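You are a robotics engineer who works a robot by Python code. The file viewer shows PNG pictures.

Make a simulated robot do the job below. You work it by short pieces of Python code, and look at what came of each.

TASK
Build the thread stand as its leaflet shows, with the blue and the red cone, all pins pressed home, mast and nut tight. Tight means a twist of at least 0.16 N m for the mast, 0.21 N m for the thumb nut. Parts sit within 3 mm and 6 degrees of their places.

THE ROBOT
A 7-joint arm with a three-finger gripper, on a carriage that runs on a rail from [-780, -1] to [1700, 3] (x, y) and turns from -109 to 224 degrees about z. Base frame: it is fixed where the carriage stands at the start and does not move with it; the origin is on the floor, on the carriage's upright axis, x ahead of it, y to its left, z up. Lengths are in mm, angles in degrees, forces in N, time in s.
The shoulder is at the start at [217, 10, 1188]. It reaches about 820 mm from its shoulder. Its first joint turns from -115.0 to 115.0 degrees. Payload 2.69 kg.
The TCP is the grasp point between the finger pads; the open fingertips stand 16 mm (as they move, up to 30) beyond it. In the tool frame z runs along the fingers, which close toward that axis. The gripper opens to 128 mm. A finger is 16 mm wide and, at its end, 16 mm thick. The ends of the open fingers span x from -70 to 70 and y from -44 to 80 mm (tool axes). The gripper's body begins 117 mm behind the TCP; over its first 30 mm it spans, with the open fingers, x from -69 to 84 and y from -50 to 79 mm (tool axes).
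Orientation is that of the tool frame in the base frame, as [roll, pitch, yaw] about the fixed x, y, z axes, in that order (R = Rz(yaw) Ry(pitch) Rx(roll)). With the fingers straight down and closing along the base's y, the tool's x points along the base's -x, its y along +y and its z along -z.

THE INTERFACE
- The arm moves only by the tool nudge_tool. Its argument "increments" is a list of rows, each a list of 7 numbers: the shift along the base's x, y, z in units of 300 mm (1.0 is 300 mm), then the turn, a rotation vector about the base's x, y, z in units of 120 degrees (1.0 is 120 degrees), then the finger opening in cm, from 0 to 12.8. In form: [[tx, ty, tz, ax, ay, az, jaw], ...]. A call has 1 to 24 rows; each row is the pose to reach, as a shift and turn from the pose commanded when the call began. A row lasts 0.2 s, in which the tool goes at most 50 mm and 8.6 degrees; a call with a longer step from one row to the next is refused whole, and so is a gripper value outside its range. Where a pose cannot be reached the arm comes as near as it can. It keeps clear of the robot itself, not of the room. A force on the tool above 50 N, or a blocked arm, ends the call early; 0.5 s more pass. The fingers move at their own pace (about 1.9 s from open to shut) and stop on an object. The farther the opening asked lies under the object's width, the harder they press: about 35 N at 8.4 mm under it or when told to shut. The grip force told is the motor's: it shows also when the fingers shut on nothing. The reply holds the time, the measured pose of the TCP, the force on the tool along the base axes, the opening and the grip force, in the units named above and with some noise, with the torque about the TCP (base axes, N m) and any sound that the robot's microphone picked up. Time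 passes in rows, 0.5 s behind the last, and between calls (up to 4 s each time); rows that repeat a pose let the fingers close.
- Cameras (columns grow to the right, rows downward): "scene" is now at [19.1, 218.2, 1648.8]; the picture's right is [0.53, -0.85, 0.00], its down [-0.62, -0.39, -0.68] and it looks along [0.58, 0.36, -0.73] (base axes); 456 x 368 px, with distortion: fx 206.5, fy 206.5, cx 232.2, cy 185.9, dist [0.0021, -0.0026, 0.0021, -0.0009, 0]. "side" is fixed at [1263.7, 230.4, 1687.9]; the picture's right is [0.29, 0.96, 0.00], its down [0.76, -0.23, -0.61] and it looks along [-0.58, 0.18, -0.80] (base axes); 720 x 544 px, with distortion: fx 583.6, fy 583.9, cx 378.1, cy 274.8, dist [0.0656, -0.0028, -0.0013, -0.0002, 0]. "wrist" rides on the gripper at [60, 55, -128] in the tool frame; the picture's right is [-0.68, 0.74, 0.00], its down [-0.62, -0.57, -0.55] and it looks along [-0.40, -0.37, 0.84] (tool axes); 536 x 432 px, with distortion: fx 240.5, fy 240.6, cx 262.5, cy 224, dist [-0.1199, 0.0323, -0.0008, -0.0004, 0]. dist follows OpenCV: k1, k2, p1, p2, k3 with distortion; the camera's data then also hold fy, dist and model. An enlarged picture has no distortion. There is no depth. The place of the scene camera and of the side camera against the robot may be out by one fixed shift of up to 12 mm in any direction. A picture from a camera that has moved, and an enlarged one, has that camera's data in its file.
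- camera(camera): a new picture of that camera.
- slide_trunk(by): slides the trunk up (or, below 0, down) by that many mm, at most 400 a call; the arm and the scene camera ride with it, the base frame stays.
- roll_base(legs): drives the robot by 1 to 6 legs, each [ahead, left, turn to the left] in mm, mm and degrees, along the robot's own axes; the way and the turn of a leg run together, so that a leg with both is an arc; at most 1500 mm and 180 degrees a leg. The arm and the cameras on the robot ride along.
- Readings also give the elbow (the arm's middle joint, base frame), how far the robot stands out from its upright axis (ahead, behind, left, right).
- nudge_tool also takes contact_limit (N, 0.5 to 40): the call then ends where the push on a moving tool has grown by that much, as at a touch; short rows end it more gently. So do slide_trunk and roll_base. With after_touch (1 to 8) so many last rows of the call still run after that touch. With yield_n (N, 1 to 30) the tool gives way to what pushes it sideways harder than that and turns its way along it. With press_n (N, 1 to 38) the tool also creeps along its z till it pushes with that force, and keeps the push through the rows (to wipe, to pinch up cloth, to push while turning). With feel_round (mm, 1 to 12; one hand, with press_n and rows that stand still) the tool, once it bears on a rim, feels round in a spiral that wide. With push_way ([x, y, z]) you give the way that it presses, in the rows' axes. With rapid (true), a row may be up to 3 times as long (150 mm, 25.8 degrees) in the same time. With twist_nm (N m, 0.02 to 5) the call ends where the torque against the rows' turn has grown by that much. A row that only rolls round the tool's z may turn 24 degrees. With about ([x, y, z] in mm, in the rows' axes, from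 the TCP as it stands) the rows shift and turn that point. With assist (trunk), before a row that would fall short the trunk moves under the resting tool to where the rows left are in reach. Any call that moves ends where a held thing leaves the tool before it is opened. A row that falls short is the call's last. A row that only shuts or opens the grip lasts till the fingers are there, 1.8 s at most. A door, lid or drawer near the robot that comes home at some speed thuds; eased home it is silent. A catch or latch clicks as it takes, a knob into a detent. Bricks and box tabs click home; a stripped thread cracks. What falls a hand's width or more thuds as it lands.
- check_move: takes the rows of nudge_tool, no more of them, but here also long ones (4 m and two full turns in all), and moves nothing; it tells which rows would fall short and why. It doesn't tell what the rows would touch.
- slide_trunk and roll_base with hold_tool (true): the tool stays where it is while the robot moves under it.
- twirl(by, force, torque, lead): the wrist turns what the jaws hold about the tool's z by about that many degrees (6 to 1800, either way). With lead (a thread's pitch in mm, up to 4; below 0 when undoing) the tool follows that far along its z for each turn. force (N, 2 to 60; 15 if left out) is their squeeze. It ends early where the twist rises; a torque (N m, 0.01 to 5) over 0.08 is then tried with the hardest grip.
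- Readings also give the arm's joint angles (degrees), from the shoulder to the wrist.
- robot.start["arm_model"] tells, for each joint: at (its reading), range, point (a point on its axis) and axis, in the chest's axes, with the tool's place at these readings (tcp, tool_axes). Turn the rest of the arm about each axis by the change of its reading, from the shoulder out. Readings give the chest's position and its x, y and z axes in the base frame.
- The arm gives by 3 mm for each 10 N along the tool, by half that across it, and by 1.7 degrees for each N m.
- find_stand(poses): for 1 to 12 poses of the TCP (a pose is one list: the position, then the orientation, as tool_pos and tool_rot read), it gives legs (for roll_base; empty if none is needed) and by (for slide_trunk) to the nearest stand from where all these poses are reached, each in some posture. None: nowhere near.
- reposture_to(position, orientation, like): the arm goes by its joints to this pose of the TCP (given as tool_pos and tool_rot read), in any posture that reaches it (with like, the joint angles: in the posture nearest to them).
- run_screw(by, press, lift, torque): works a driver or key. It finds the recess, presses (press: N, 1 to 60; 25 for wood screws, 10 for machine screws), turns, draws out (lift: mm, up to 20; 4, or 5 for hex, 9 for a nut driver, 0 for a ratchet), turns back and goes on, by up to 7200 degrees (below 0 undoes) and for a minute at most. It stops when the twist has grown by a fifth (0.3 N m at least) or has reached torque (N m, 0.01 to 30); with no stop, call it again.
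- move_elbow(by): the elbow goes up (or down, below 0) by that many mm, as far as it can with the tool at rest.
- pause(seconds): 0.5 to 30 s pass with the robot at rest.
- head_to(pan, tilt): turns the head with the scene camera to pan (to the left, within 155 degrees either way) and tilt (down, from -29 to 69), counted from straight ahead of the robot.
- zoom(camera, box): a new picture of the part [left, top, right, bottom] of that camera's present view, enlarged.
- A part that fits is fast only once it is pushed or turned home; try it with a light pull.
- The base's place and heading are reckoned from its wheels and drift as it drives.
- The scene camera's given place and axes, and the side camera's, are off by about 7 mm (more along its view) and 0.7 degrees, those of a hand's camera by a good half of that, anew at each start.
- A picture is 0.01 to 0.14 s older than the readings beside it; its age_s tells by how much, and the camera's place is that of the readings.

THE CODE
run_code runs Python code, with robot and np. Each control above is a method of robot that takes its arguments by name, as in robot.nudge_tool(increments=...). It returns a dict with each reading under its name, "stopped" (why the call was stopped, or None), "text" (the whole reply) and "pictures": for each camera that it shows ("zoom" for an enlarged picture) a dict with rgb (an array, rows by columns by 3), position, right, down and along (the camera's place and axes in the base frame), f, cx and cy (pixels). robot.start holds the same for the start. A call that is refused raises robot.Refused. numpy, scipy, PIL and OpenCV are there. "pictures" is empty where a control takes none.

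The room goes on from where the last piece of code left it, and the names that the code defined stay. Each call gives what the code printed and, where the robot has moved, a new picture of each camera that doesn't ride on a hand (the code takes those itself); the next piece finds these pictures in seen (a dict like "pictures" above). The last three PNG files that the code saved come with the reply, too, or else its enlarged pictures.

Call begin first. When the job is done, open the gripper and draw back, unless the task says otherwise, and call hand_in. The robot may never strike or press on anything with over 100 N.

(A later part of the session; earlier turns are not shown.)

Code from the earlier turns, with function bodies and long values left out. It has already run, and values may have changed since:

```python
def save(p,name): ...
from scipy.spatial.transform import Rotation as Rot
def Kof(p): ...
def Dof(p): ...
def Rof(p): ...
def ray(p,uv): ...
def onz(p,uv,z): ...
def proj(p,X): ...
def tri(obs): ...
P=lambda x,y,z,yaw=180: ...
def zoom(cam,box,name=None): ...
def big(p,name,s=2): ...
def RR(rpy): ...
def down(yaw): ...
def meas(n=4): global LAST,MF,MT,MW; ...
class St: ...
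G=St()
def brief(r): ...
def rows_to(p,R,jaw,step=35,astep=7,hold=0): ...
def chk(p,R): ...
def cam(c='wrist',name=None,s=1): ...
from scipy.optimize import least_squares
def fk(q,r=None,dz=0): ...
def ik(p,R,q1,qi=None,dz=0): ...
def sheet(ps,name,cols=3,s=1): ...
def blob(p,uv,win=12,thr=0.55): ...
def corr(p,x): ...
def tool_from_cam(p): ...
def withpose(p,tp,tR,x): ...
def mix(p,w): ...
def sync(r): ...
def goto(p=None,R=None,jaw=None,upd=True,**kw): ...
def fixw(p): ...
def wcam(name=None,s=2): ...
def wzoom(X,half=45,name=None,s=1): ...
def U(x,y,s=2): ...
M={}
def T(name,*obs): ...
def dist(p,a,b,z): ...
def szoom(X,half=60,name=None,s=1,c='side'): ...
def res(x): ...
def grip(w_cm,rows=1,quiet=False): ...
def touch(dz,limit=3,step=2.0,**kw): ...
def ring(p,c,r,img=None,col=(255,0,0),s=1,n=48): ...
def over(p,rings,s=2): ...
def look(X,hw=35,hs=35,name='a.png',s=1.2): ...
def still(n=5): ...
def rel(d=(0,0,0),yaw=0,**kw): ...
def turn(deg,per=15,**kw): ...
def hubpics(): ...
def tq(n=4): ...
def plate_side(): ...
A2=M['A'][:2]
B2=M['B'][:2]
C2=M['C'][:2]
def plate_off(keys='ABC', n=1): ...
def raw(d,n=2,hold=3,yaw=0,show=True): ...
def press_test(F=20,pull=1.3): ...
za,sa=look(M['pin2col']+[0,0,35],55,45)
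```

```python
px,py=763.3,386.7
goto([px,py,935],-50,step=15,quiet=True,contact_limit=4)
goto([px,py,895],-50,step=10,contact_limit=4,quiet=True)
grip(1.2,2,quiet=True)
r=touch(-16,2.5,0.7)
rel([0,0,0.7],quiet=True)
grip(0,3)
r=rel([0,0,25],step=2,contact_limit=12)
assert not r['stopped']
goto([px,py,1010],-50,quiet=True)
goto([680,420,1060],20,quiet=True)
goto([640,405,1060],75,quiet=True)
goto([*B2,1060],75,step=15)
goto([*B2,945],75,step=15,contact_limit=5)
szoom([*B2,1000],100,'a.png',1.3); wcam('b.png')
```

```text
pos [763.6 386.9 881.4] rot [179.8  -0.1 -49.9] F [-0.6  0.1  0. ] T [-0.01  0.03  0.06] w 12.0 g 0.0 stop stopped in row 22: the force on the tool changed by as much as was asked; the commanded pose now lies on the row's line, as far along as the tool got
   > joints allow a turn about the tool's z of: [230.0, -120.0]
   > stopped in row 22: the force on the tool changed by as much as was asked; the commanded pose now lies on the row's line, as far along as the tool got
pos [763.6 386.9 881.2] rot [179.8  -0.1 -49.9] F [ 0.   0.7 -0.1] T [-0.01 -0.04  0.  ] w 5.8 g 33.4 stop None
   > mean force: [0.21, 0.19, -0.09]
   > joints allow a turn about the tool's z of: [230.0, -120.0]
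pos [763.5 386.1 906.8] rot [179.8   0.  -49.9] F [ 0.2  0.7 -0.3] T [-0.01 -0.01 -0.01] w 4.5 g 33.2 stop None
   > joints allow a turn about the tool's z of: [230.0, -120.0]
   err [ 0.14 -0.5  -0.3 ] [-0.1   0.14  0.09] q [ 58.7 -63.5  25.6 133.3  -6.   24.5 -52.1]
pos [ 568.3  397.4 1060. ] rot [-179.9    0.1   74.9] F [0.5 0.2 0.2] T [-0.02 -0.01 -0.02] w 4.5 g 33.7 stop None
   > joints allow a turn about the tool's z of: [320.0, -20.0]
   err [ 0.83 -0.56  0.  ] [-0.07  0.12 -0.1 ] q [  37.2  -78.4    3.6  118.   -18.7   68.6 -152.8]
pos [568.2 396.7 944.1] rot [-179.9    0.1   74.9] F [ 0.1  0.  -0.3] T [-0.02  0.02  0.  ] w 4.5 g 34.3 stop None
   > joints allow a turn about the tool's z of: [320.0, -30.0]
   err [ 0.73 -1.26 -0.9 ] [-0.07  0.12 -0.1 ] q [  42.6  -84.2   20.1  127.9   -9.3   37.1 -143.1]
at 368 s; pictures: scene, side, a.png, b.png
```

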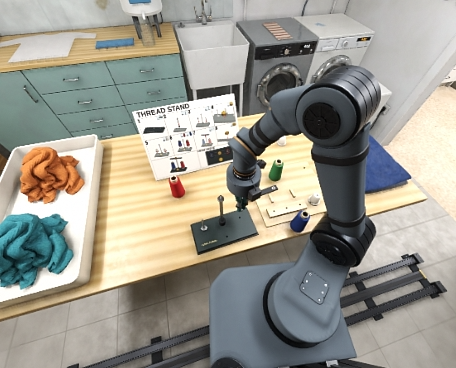

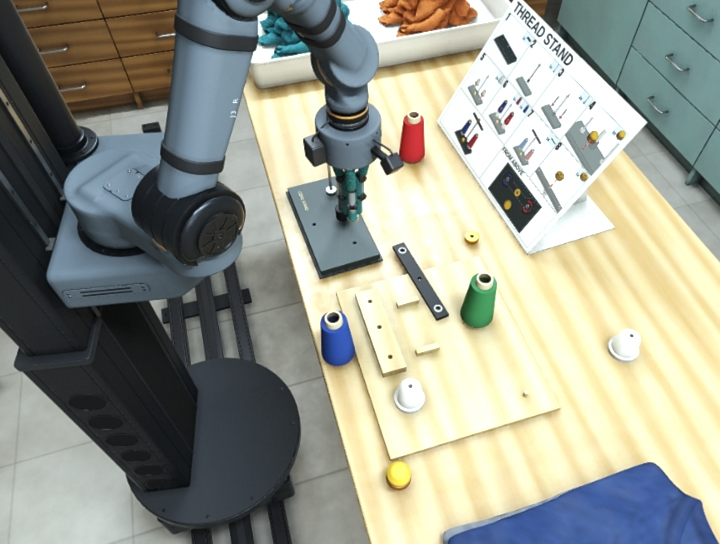

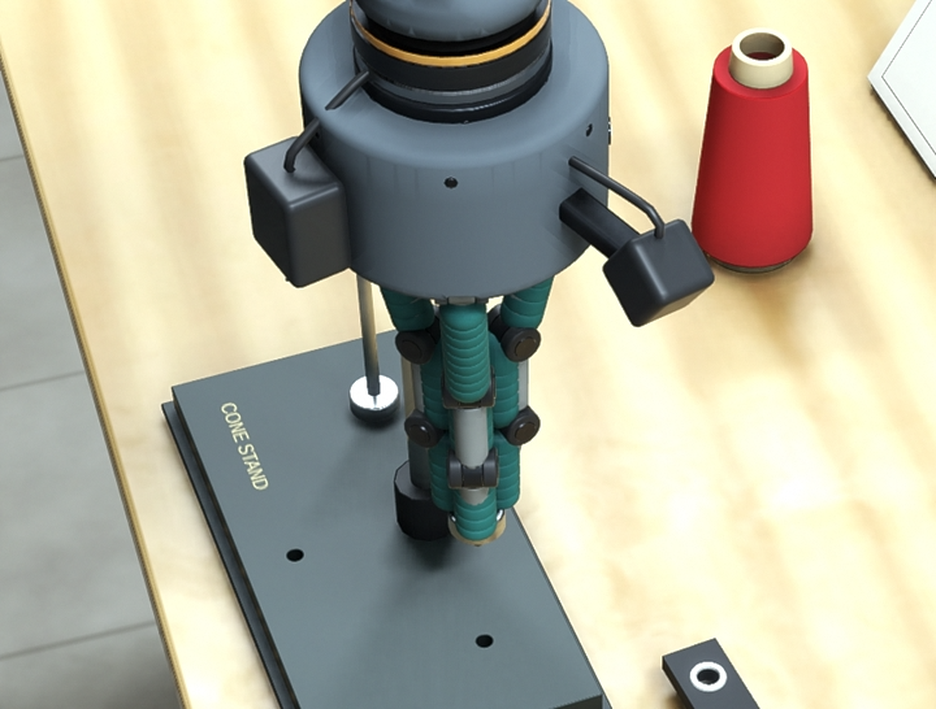

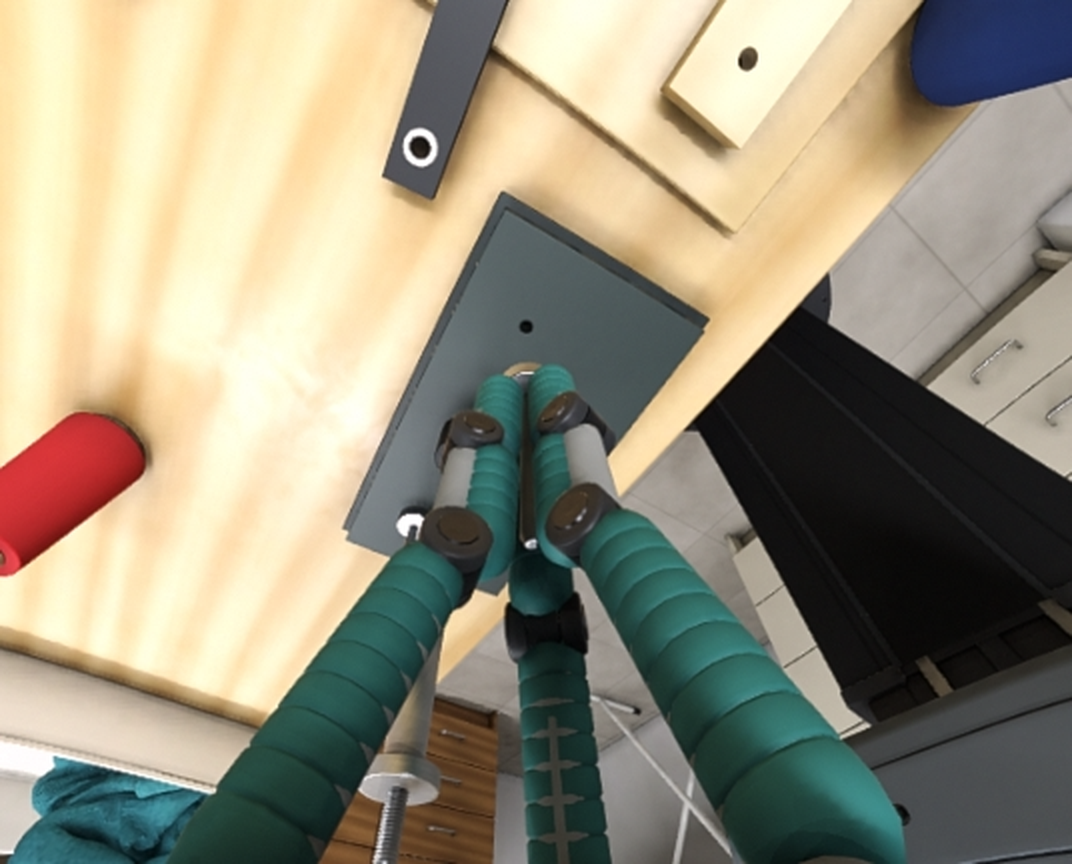

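```python
goto([*B2,915],75,step=8,contact_limit=5,quiet=True)
goto([*B2,903],75,step=5,contact_limit=4)
tp=plate_off('B')
za,sa=look([*B2,850],30,25)
tpos=G.W['tp']
rg=[(tpos-[0,0,28],10.7),(tpos-[0,0,35],10.7),(M['B'],3.5)]
sheet([over(za,rg,1.3),over(sa,rg,1.3)],'a.png',2,1)
```

```text
pos [568.1 399.2 903.1] rot [180.    0.1  74.9] F [ 0.9 -0.2 -1.1] T [ 0.   -0.01  0.03] w 4.5 g 33.6 stop None
   > joints allow a turn about the tool's z of: [320.0, -30.0]
   err [0.63 1.24 0.1 ] [-0.1   0.03 -0.1 ] q [  43.6  -85.3   27.9  129.1   -6.5   26.6 -140.4]
holes ['B'] true tool minus assumed [-0.76  0.15  0.  ] res [ 0. -0.  0.] tool at [566.76 398.29 902.99] cmd [567.54 398.1  903.01]
at 371 s; pictures: scene, side, a.png
```

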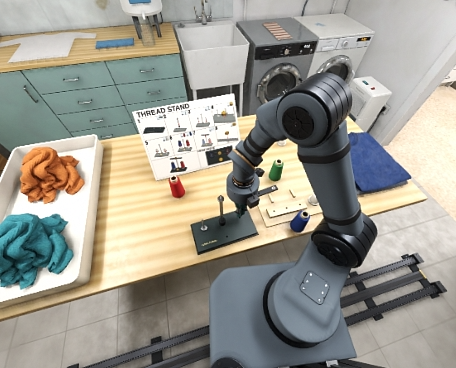

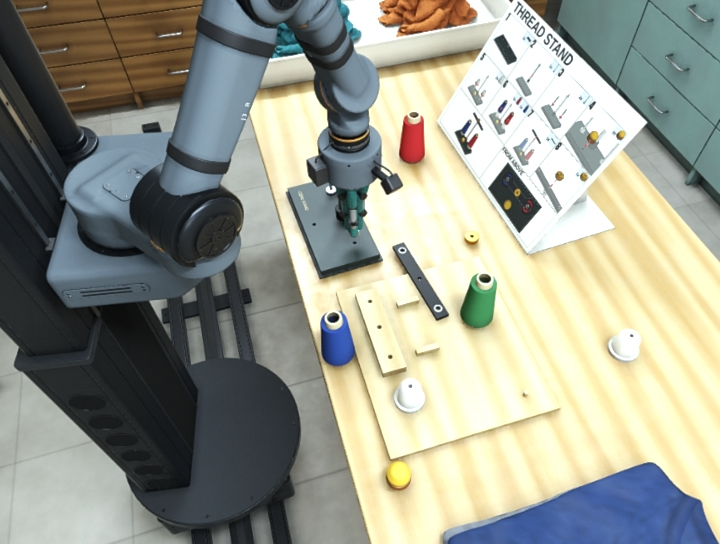

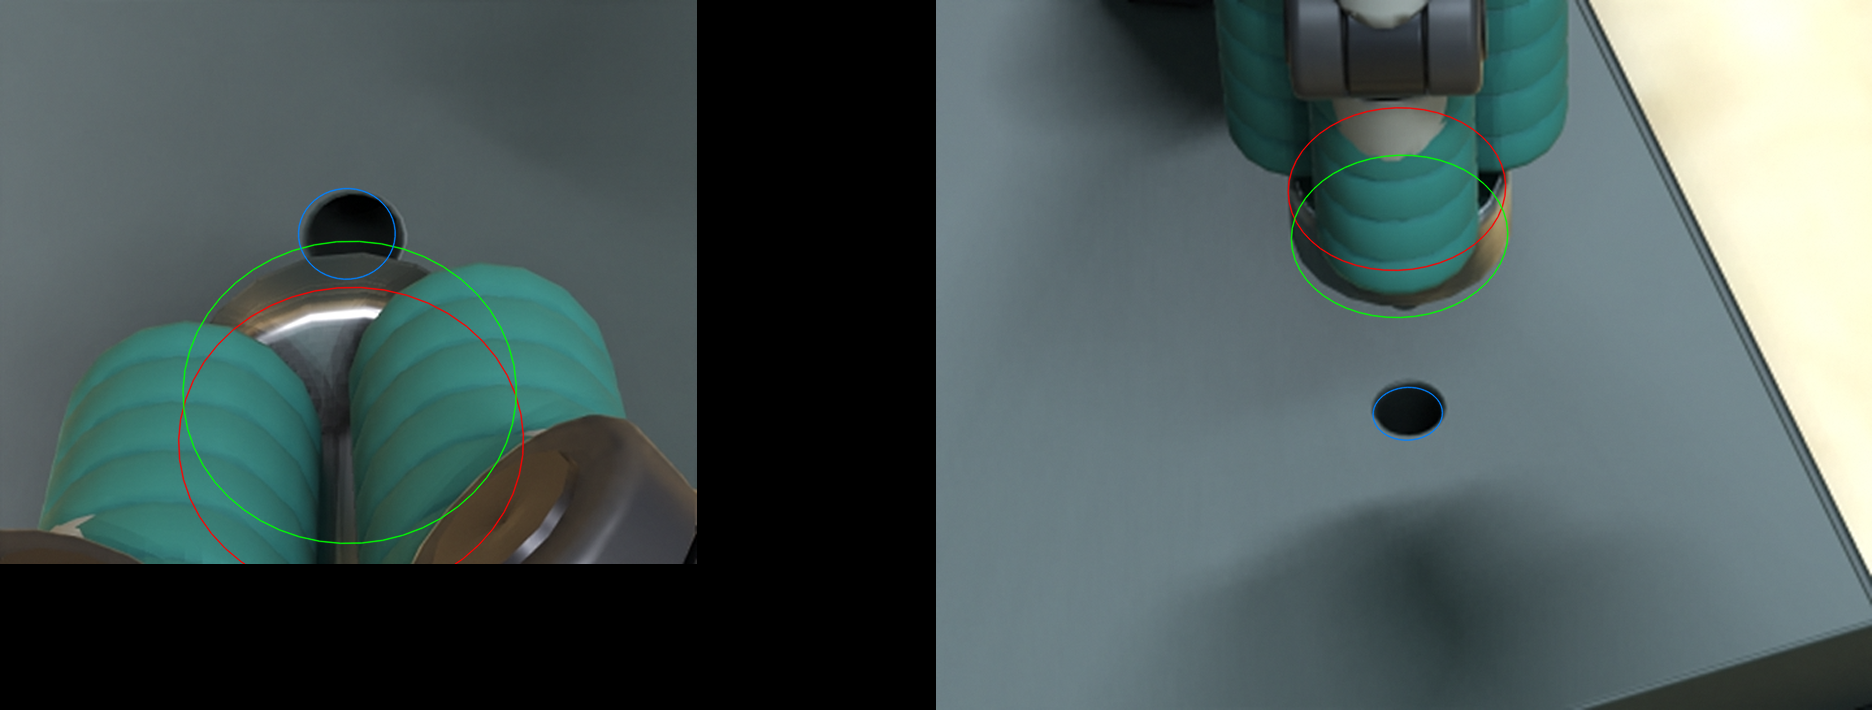

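```python
rel([0.3,-0.2,-7],quiet=True,step=3,contact_limit=4)
r=touch(-24,4,1.0); still()
za,sa=look([*B2,850],30,25)
```

```text
pos [567.5 397.4 877.4] rot [180.    0.1  74.9] F [-0.4  1.1  1.1] T [0.01 0.01 0.01] w 4.5 g 33.6 stop stopped in row 23: the force on the tool changed by as much as was asked; the commanded pose now lies on the row's line, as far along as the tool got
   > joints allow a turn about the tool's z of: [320.0, -30.0]
   > heard: snap
   > stopped in row 23: the force on the tool changed by as much as was asked; the commanded pose now lies on the row's line, as far along as the tool got
pos [567.5 397.4 877.4] rot [180.    0.1  74.9] F [ 0.1  0.4 -0.3] T [-0.01 -0.03  0.01] w 4.5 g 34.6 stop None
   > mean force: [0.06, -0.04, 0.11]
   > joints allow a turn about the tool's z of: [320.0, -30.0]
at 378 s; pictures: scene, side, a.png
```

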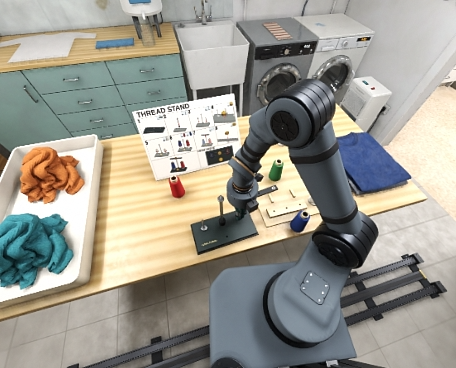

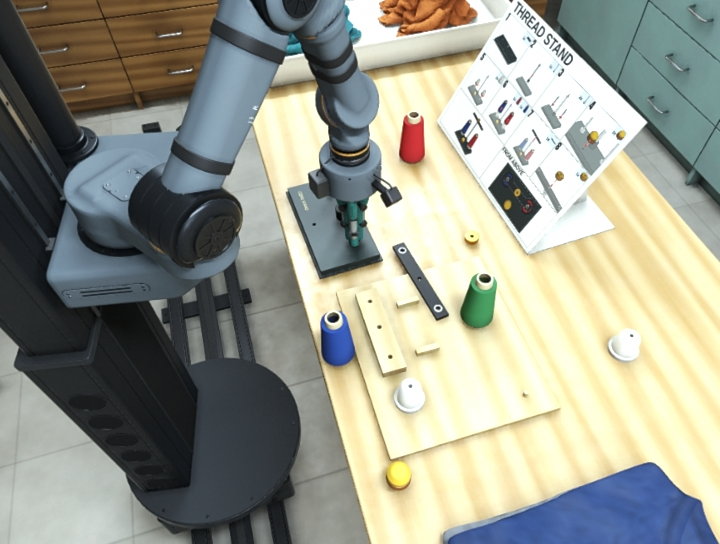

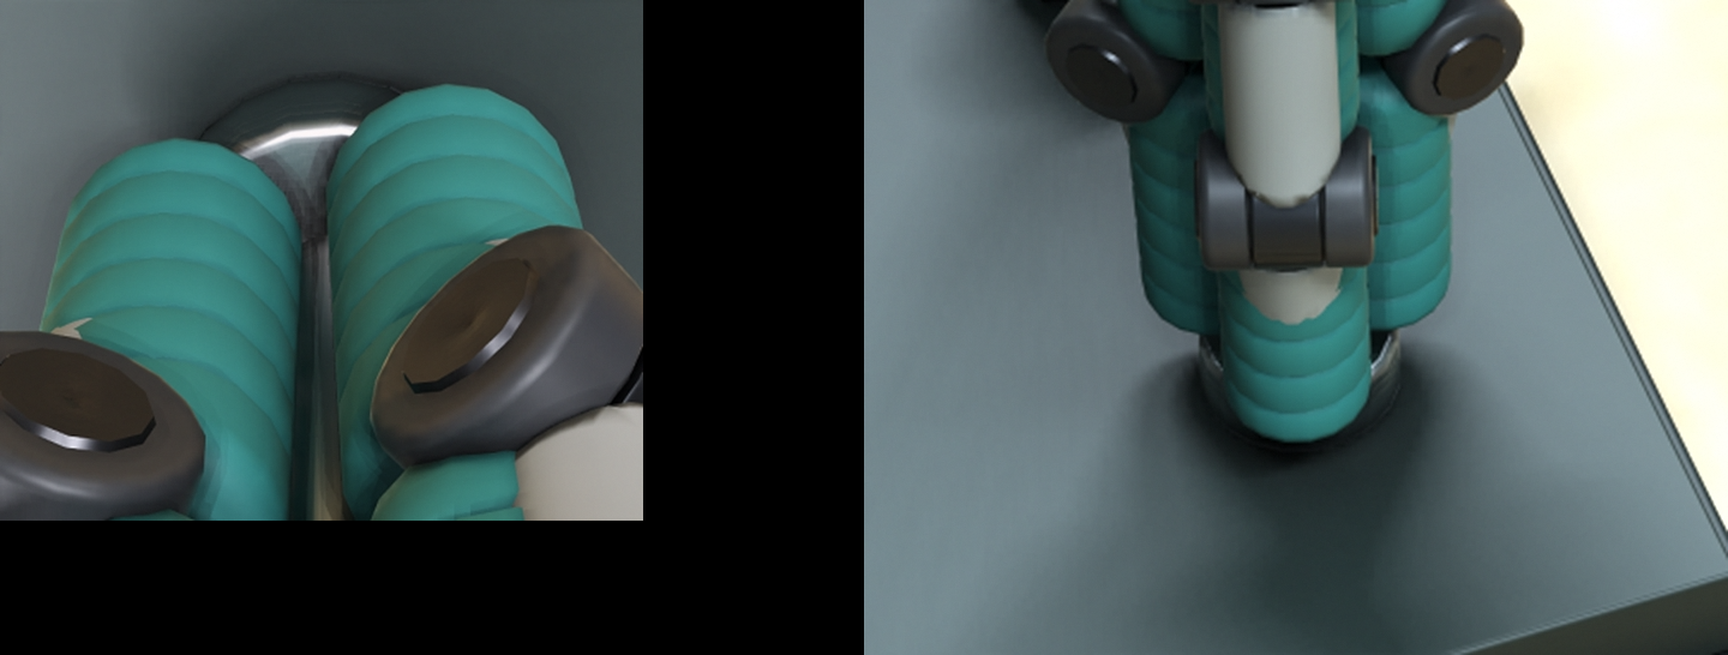

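```python
press_test(20,1.5)
grip(2.0,2)
G.p[2]=G.last['tool_pos'][2]
goto([G.p[0],G.p[1],1000],75,step=15,quiet=True)
goto([640,410,1060],75,quiet=True)
sa=szoom([496,394,900],75,'a.png',1.3)
goto([800,400,1040],-60,quiet=True,jaw=8.0)
goto([930,330,990],-120,quiet=True)
r=goto([975,340,935],-130)
W=wcam('b.png'); zk1=wzoom([1008,340,835],35,'c.png',1.5)
```

```text
raw [ 0.   0.  -1.5] cmd z 875.9 pos [567.5, 397.4, 877.4] F [-0.25, -0.21, 3.45] T [-0.01, -0.03, 0.01]  []
  raw [ 0.   0.  -1.5] cmd z 874.4 pos [567.5, 397.4, 877.4] F [0.32, -0.04, 9.12] T [-0.07, -0.06, 0.0]  []
  raw [ 0.   0.  -1.5] cmd z 872.9 pos [567.5, 397.4, 877.4] F [0.8, 0.04, 11.94] T [-0.03, -0.06, -0.02]  []
  raw [ 0.   0.  -1.5] cmd z 871.4 pos [567.5, 397.3, 877.3] F [1.23, 0.01, 17.22] T [-0.02, -0.06, 0.01]  []
  raw [ 0.   0.  -1.5] cmd z 869.9 pos [567.5, 397.3, 877.3] F [1.42, -0.93, 19.68] T [-0.01, -0.08, -0.02]  []
  raw [ 0.   0.  -1.5] cmd z 868.4 pos [567.5, 397.3, 877.3] F [1.9, -0.35, 25.9] T [-0.06, -0.09, 0.01]  []
  raw [0. 0. 9.] cmd z 877.4 pos [567.5, 397.4, 877.4] F [-0.27, -0.29, -0.93] T [0.05, 0.02, 0.01]  []
  raw [0.  0.  1.5] cmd z 878.9 pos [567.5, 397.4, 877.4] F [-0.07, -0.33, -3.83] T [0.02, 0.0, 0.03]  []
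  raw [ 0.   0.  -1.5] cmd z 877.4 pos [567.5, 397.4, 877.4] F [0.25, -0.26, -0.27] T [-0.01, -0.03, -0.01]  []
pos [568.3 398.3 876.8] rot [-179.8    0.1   74.8] F [ 0.2 -0.8  2.3] T [0.   0.   0.02] w 19.7 g 0.1 stop None
   > mean force: [0.1, -0.37, 1.42]
   > joints allow a turn about the tool's z of: [320.0, -30.0]
pos [973.8 340.8 936.7] rot [-179.9   -0.1 -129.9] F [-0.8  0.4  0.4] T [ 0.01 -0.03  0.01] w 80.4 g 0.0 stop None
   > joints allow a turn about the tool's z of: [200.0, -160.0]
   err [-1.2  0.8  1.7] [-0.14 -0.01  0.1 ] q [ 61.7 -26.7  27.8 116.4 -10.9  41.7 -16. ]
at 402 s; pictures: scene, side, a.png, b.png, c.png
```

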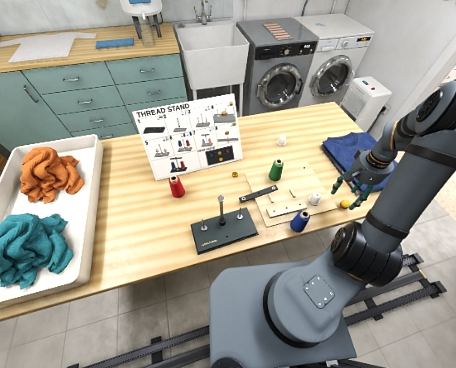

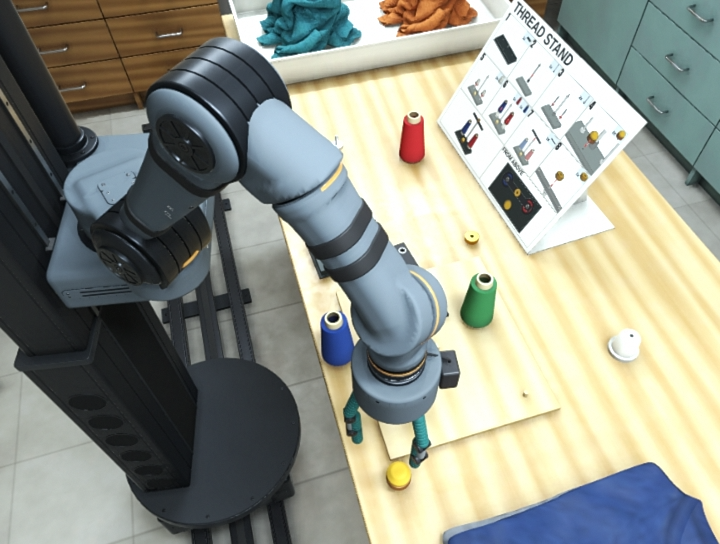

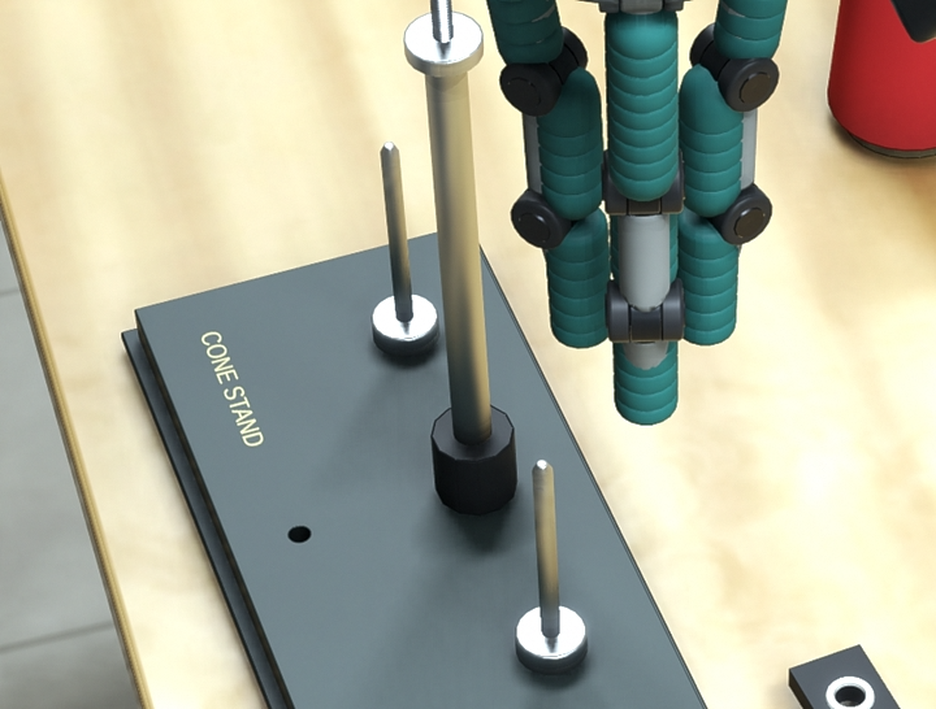

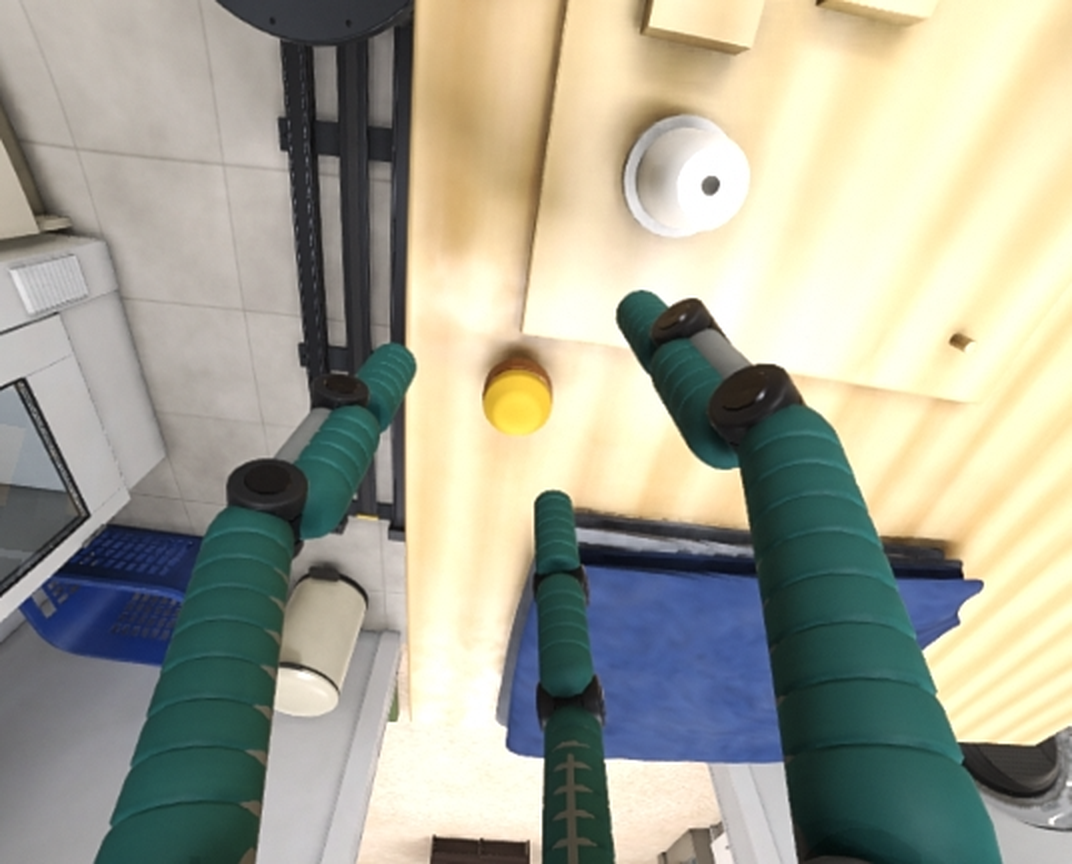

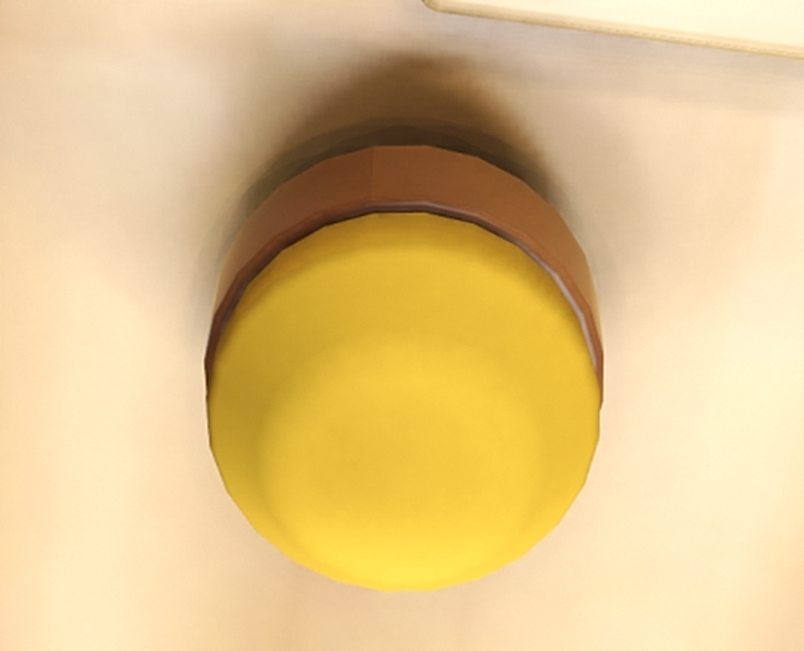

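```python
goto([960,400,950],-100,quiet=True)
goto([985,470,915],-180,quiet=True); goto([985,490,880],-200,quiet=True)
W=wcam('a.png'); zk2=wzoom([1008,340,838],35,'b.png',1.5)
```

```text
at 407 s; pictures: scene, side, a.png, b.png
```

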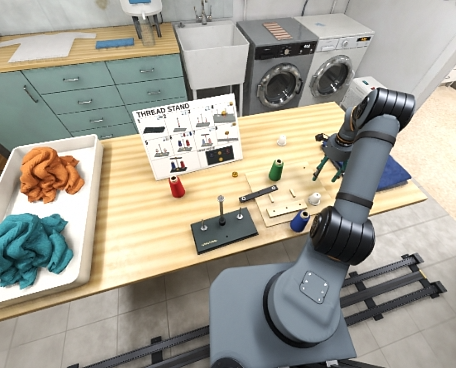

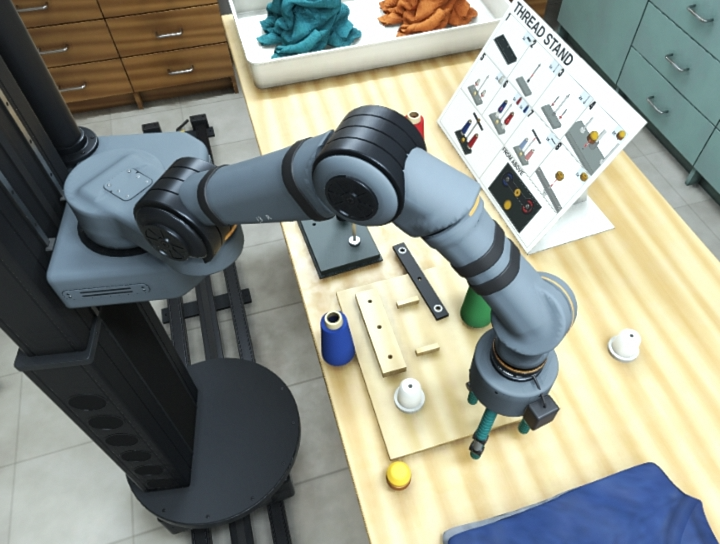

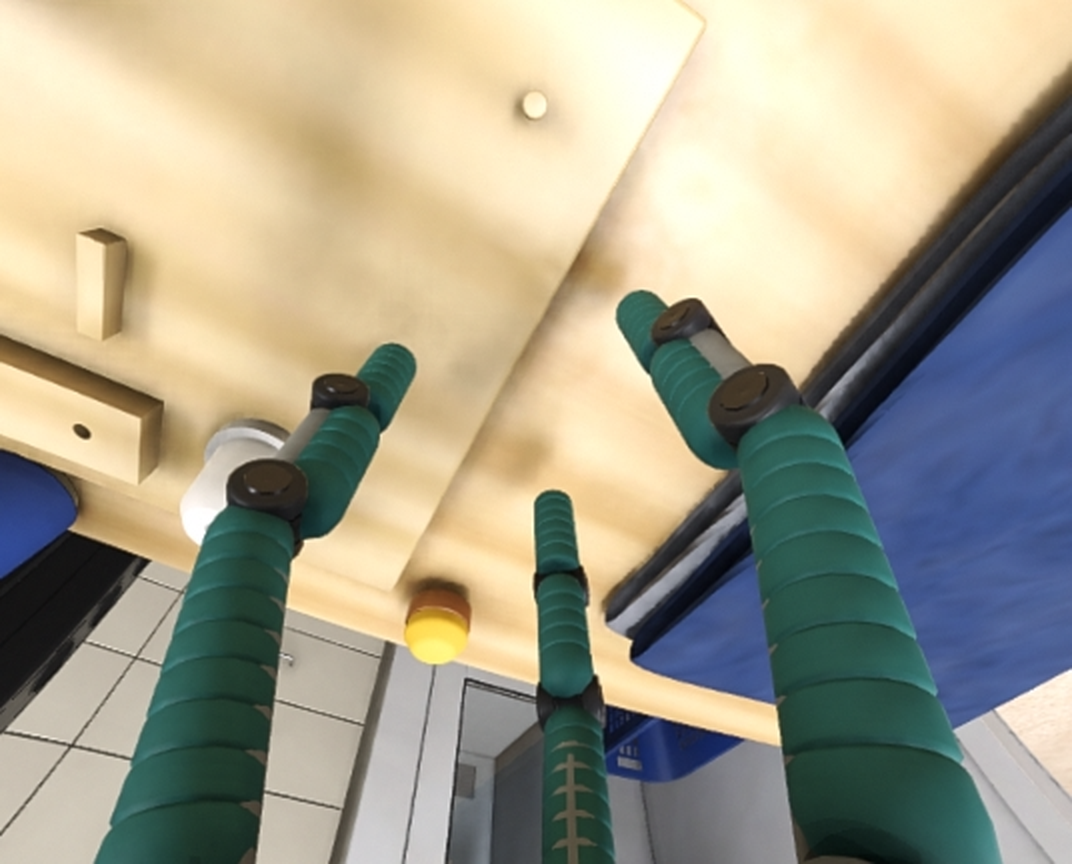

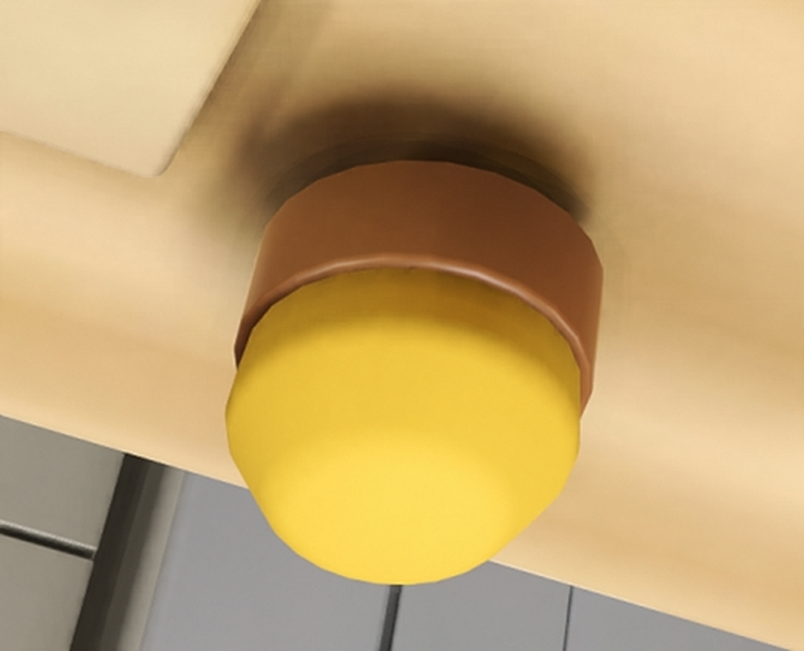

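```python
def ringfit(groups,x0):
    # groups: list of (ring index,[(pic,scale,[pts])]); unknown x,y, then (r,z) for each ring
    def res(x):
        o=[]
        for k,obs in groups:
            for p,s_,pts in obs:
                for q in pts:
                    X=onz(p,U(*q,s_),x[3+2*k]); o.append(np.hypot(X[0]-x[0],X[1]-x[1])-x[2+2*k])
        return np.array(o)
    s=least_squares(res,x0); print(s.x,'rms',np.sqrt(np.mean(s.fun**2))); return s.x
xc=ringfit([(0,[(zk1,1.5,[(405,145),(300,170),(510,172),(245,230),(570,235)]),(zk2,1.5,[(415,160),(330,173),(500,175),(275,215),(570,220),(603,275)])]),
 (1,[(zk1,1.5,[(405,199),(300,226),(510,226),(232,298),(580,295),(205,385),(603,385)]),(zk2,1.5,[(410,253),(320,268),(500,272),(250,318),(565,320),(235,360),(594,392)])])],[1008,340,18,828,18,842])
T('cushtop',(zk1,U(402,462,1.5)),(zk2,U(395,512,1.5)))
sk=szoom([1008,340,840],30)
rg=[([xc[0],xc[1],xc[3]],xc[2]),([xc[0],xc[1],xc[5]],xc[4]),([xc[0],xc[1],M['cushtop'][2]],11),([xc[0],xc[1],820.5],3)]
sheet([over(zk1,rg,1),over(zk2,rg,1),over(sk,rg,1)],'a.png',3,0.85)
```

```text
[1009.09  340.47   17.86  833.11   17.63  844.19] rms 0.2630156175983787
cushtop [1009.29  340.23  859.03] [0.55, 0.55]
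at 407 s; pictures: a.png
```

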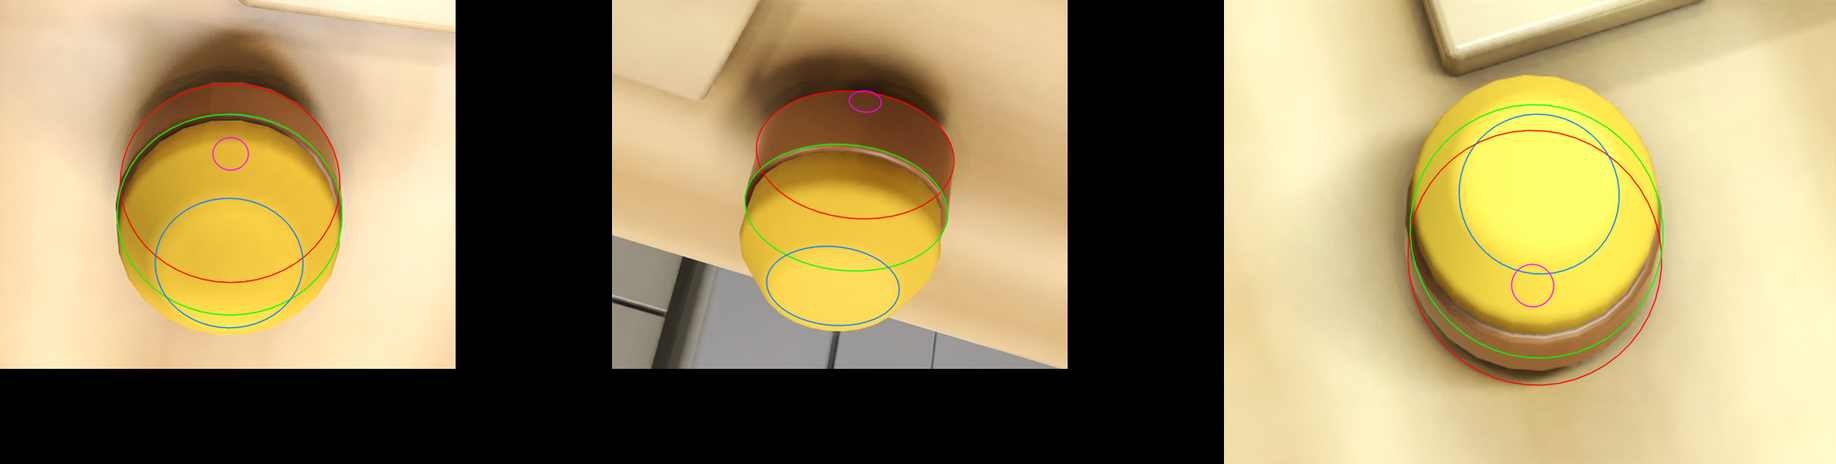

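```python
RT=Rot.from_rotvec([2.5,0,0],degrees=True)
def tilted(yaw): return down(yaw)*RT
print(tilted(3.6).apply([0,0,-1]))
cc=np.array([1008.8,340.4,841.0])
goto([985,470,950],-170,quiet=True)
goto([1000,360,950],tilted(-100),quiet=True,jaw=5.6)
Rg=tilted(-70); up=Rg.apply([0,0,-1])
goto(cc+up*80,Rg,quiet=True)
goto(cc+up*55,Rg,quiet=True,step=10)
goto(cc+up*26,Rg,step=6,contact_limit=3)
wcam('b.png'); zk3=wzoom(cc,50)
rg=[([cc[0],cc[1],xc[3]],xc[2]),([cc[0],cc[1],xc[5]],xc[4])]
sheet([over(zk3,rg,1.6)],'a.png',1,1)
```

```text
[ 0.   -0.04  1.  ]
pos [1009.6  338.   866.2] rot [-177.7    0.1  -70. ] F [ 0.2 -0.7  0. ] T [ 0.    0.02 -0.01] w 56.4 g 0.1 stop None
   > joints allow a turn about the tool's z of: [260.0, -100.0]
   err [ 1.87 -2.01 -0.78] [0.03 0.22 0.  ] q [ 69.  -33.7  41.5 111.8  -9.5  28.6 -71. ]
at 415 s; pictures: scene, side, b.png, a.png
```

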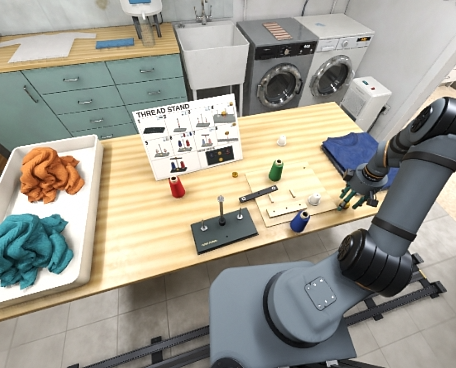

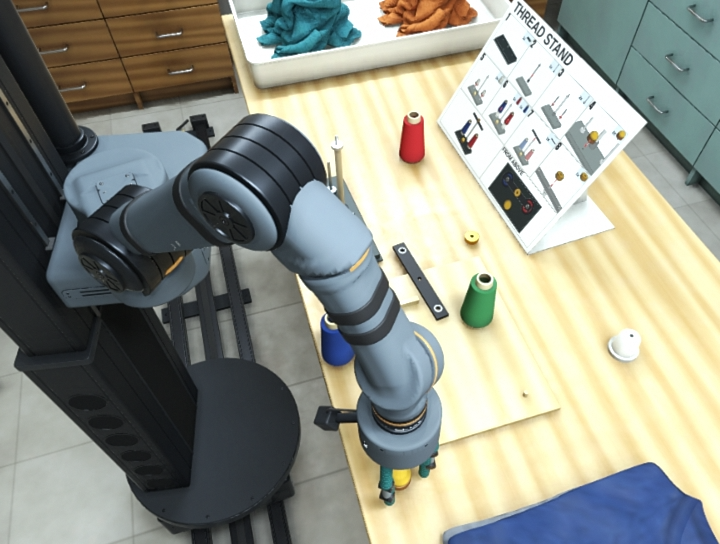

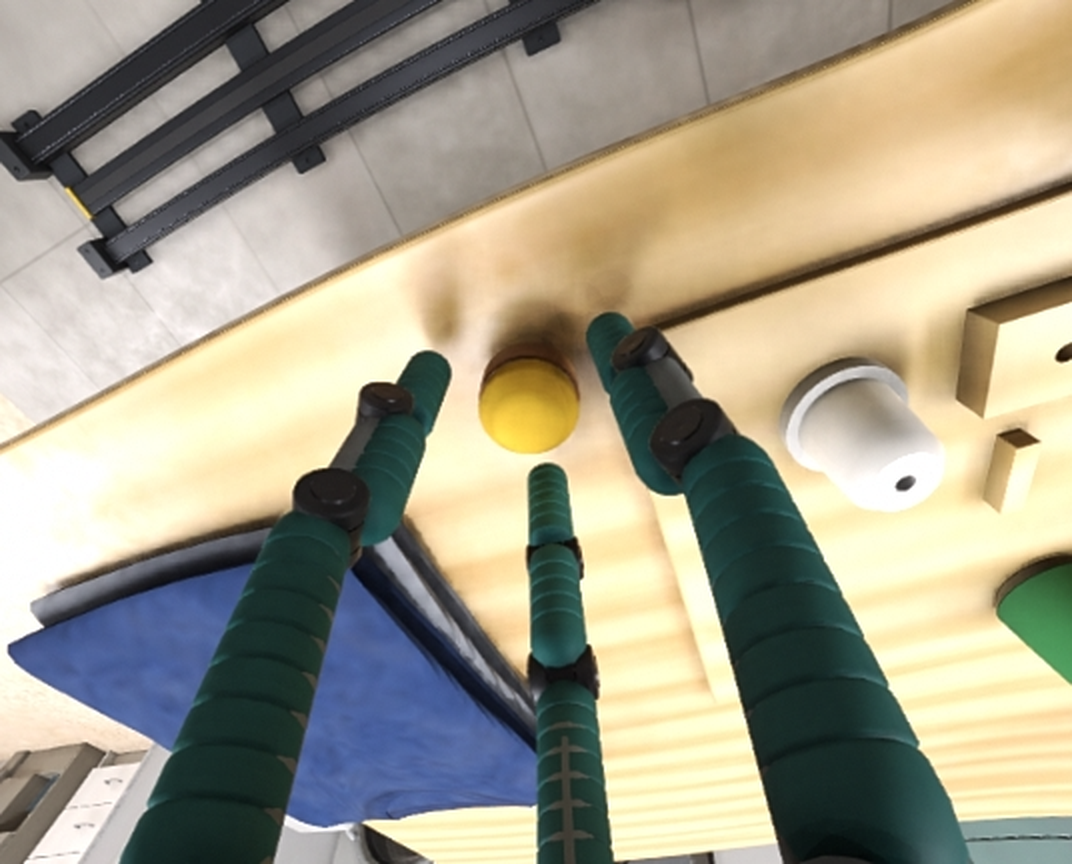

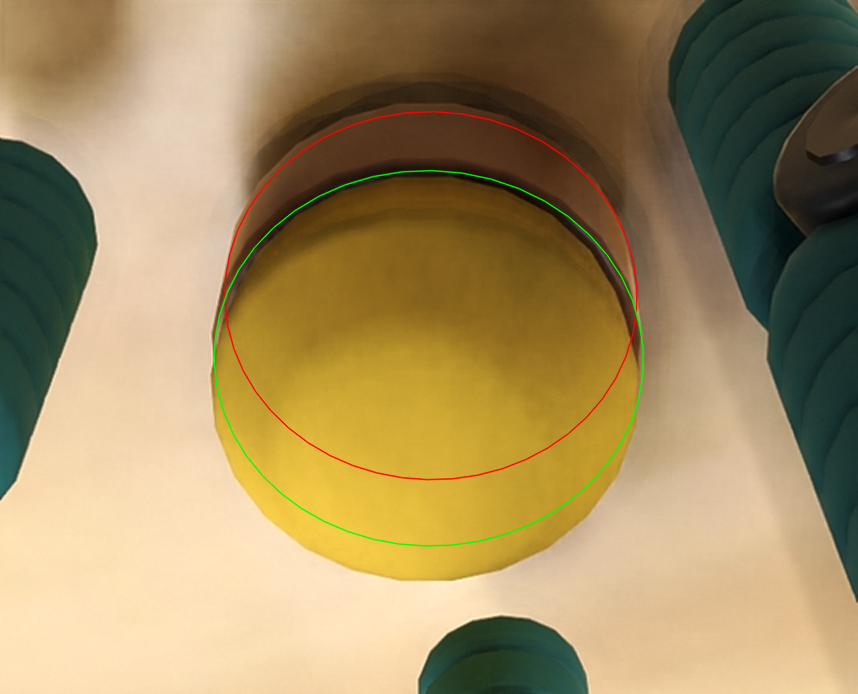

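```python
def ringxy(p,s_,pts,z,r=None):
    Xs=np.array([onz(p,U(*q,s_),z)[:2] for q in pts])
    if r is None:
        s=least_squares(lambda x:np.linalg.norm(Xs-x[:2],axis=1)-x[2],np.r_[Xs.mean(0),15.])
    else: s=least_squares(lambda x:np.linalg.norm(Xs-x[:2],axis=1)-r,p['tp'][:2] if 'tp' in p else Xs.mean(0))
    return s.x
c=ringxy(zk3,1.6,[(430,102),(330,125),(530,124),(240,220),(617,215)],833.1,17.9); print(c)
axis_at=zk3['tp']-up*((zk3['tp'][2]-841)/up[2]); print(axis_at, zk3['tp'],G.p)
d=c-axis_at[:2]; print(d)
rel([d[0]*0.7,d[1]*0.7,0],quiet=True)
grip(4.2,2); grip(3.7,2); grip(3.2,2); grip(0,3)
zk4=wzoom(cc,50) if wcam() else None
big(zk4,'a.png',1.6)
```

```text
[1008.53  339.76]
[1009.25  339.88  841.  ] [1008.19  339.5   866.8 ] [1007.92  339.81  866.9 ]
[-0.71 -0.12]
pos [1006.5  340.7  867.4] rot [-177.7    0.1  -70. ] F [ 0.2 -0.4 -0.7] T [0.02 0.01 0.  ] w 42.3 g 0.1 stop None
   > mean force: [0.16, -0.05, 0.03]
   > joints allow a turn about the tool's z of: [260.0, -100.0]
pos [1006.5  340.7  867.4] rot [-177.7    0.1  -70. ] F [-0.3 -0.4  1.4] T [0.01 0.02 0.02] w 37.3 g 0.2 stop None
   > mean force: [0.07, 0.13, 0.42]
   > joints allow a turn about the tool's z of: [260.0, -100.0]
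pos [1006.5  340.6  867.4] rot [-177.7    0.1  -70. ] F [-0.4 -0.5 -0.2] T [ 0.   -0.02  0.03] w 34.9 g 10.1 stop None
   > mean force: [-0.19, 0.05, 0.2]
   > joints allow a turn about the tool's z of: [260.0, -100.0]
pos [1006.5  340.7  867.4] rot [-177.7    0.1  -70. ] F [0.2 1.  0.1] T [-0.05 -0.01 -0.01] w 34.9 g 32.9 stop None
   > mean force: [0.12, 0.39, -0.16]
   > joints allow a turn about the tool's z of: [260.0, -100.0]
at 419 s; pictures: scene, side, a.png
```

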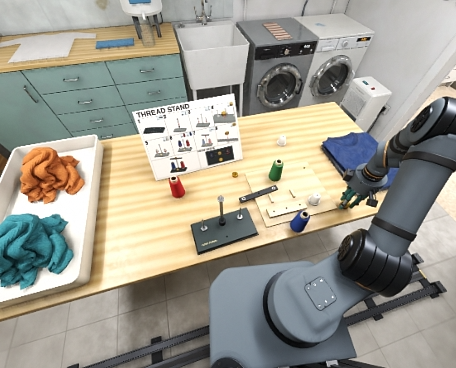

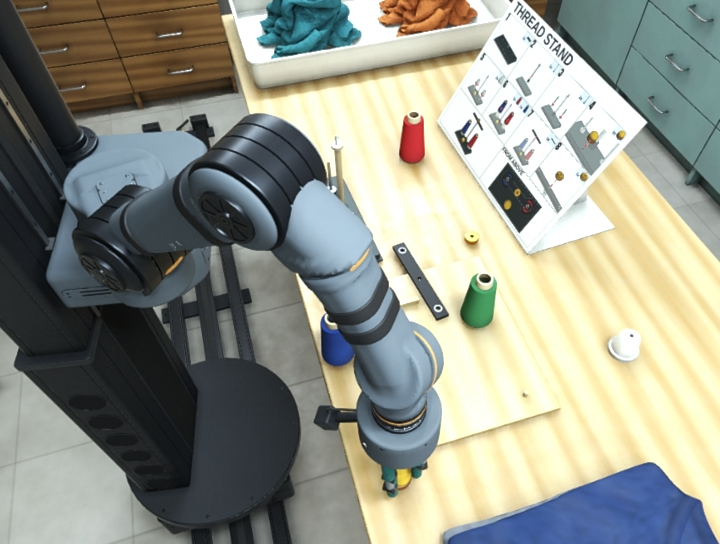

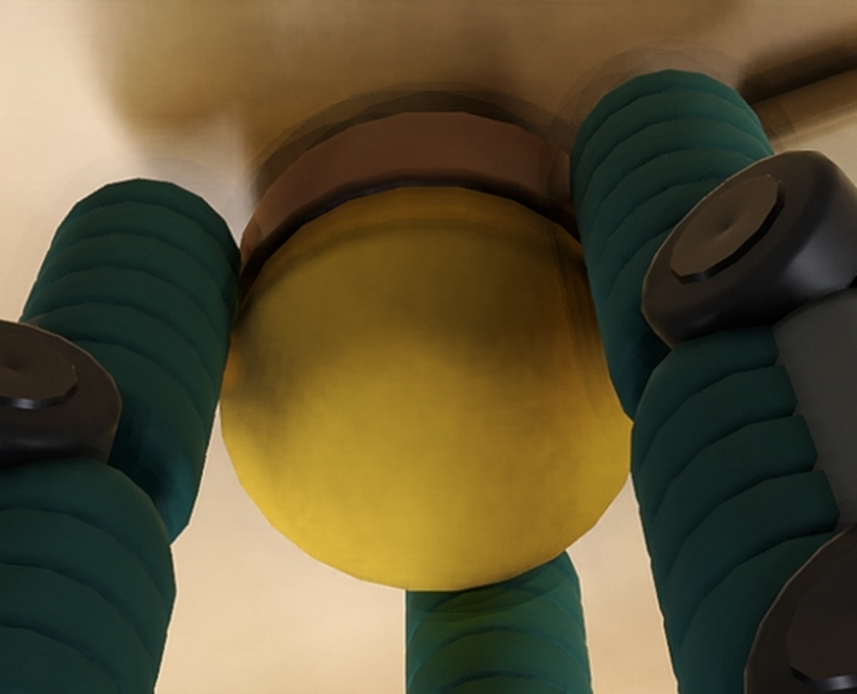

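```python
rel([0,0,30],step=5,quiet=True)
goto([980,360,1020],Rg,quiet=True)
goto([700,380,1060],tilted(-20),quiet=True)
RC=tilted(3.6); upC=RC.apply([0,0,-1])
goto([560,320,1120],RC,quiet=True)
r=goto([*C2+[0,-10],1140],RC)
sa=szoom(G.p-[0,0,30],32); wcam(); za=wzoom(G.p-26*upC,50)
cpt=G.W['tp']-26*upC
rg=[(cpt+[0,0,-7.9],17.9),(cpt+[0,0,3.2],17.7),(cpt+[0,0,-20],2)]
sheet([over(za,rg,1.3),over(sa,rg,1.3)],'a.png',2,1)
```

```text
pos [ 500.2  325.6 1139.1] rot [-177.4    0.1    3.7] F [-0.3  0.4 -0.4] T [-0.04  0.06  0.01] w 34.9 g 33.0 stop None
   > joints allow a turn about the tool's z of: [240.0, -100.0]
   err [ 0.5 -0.4 -0.9] [0.09 0.11 0.1 ] q [ 30.4 -95.9  -6.9 109.4 -28.8  90.4 -64.7]
at 428 s; pictures: scene, side, a.png
```

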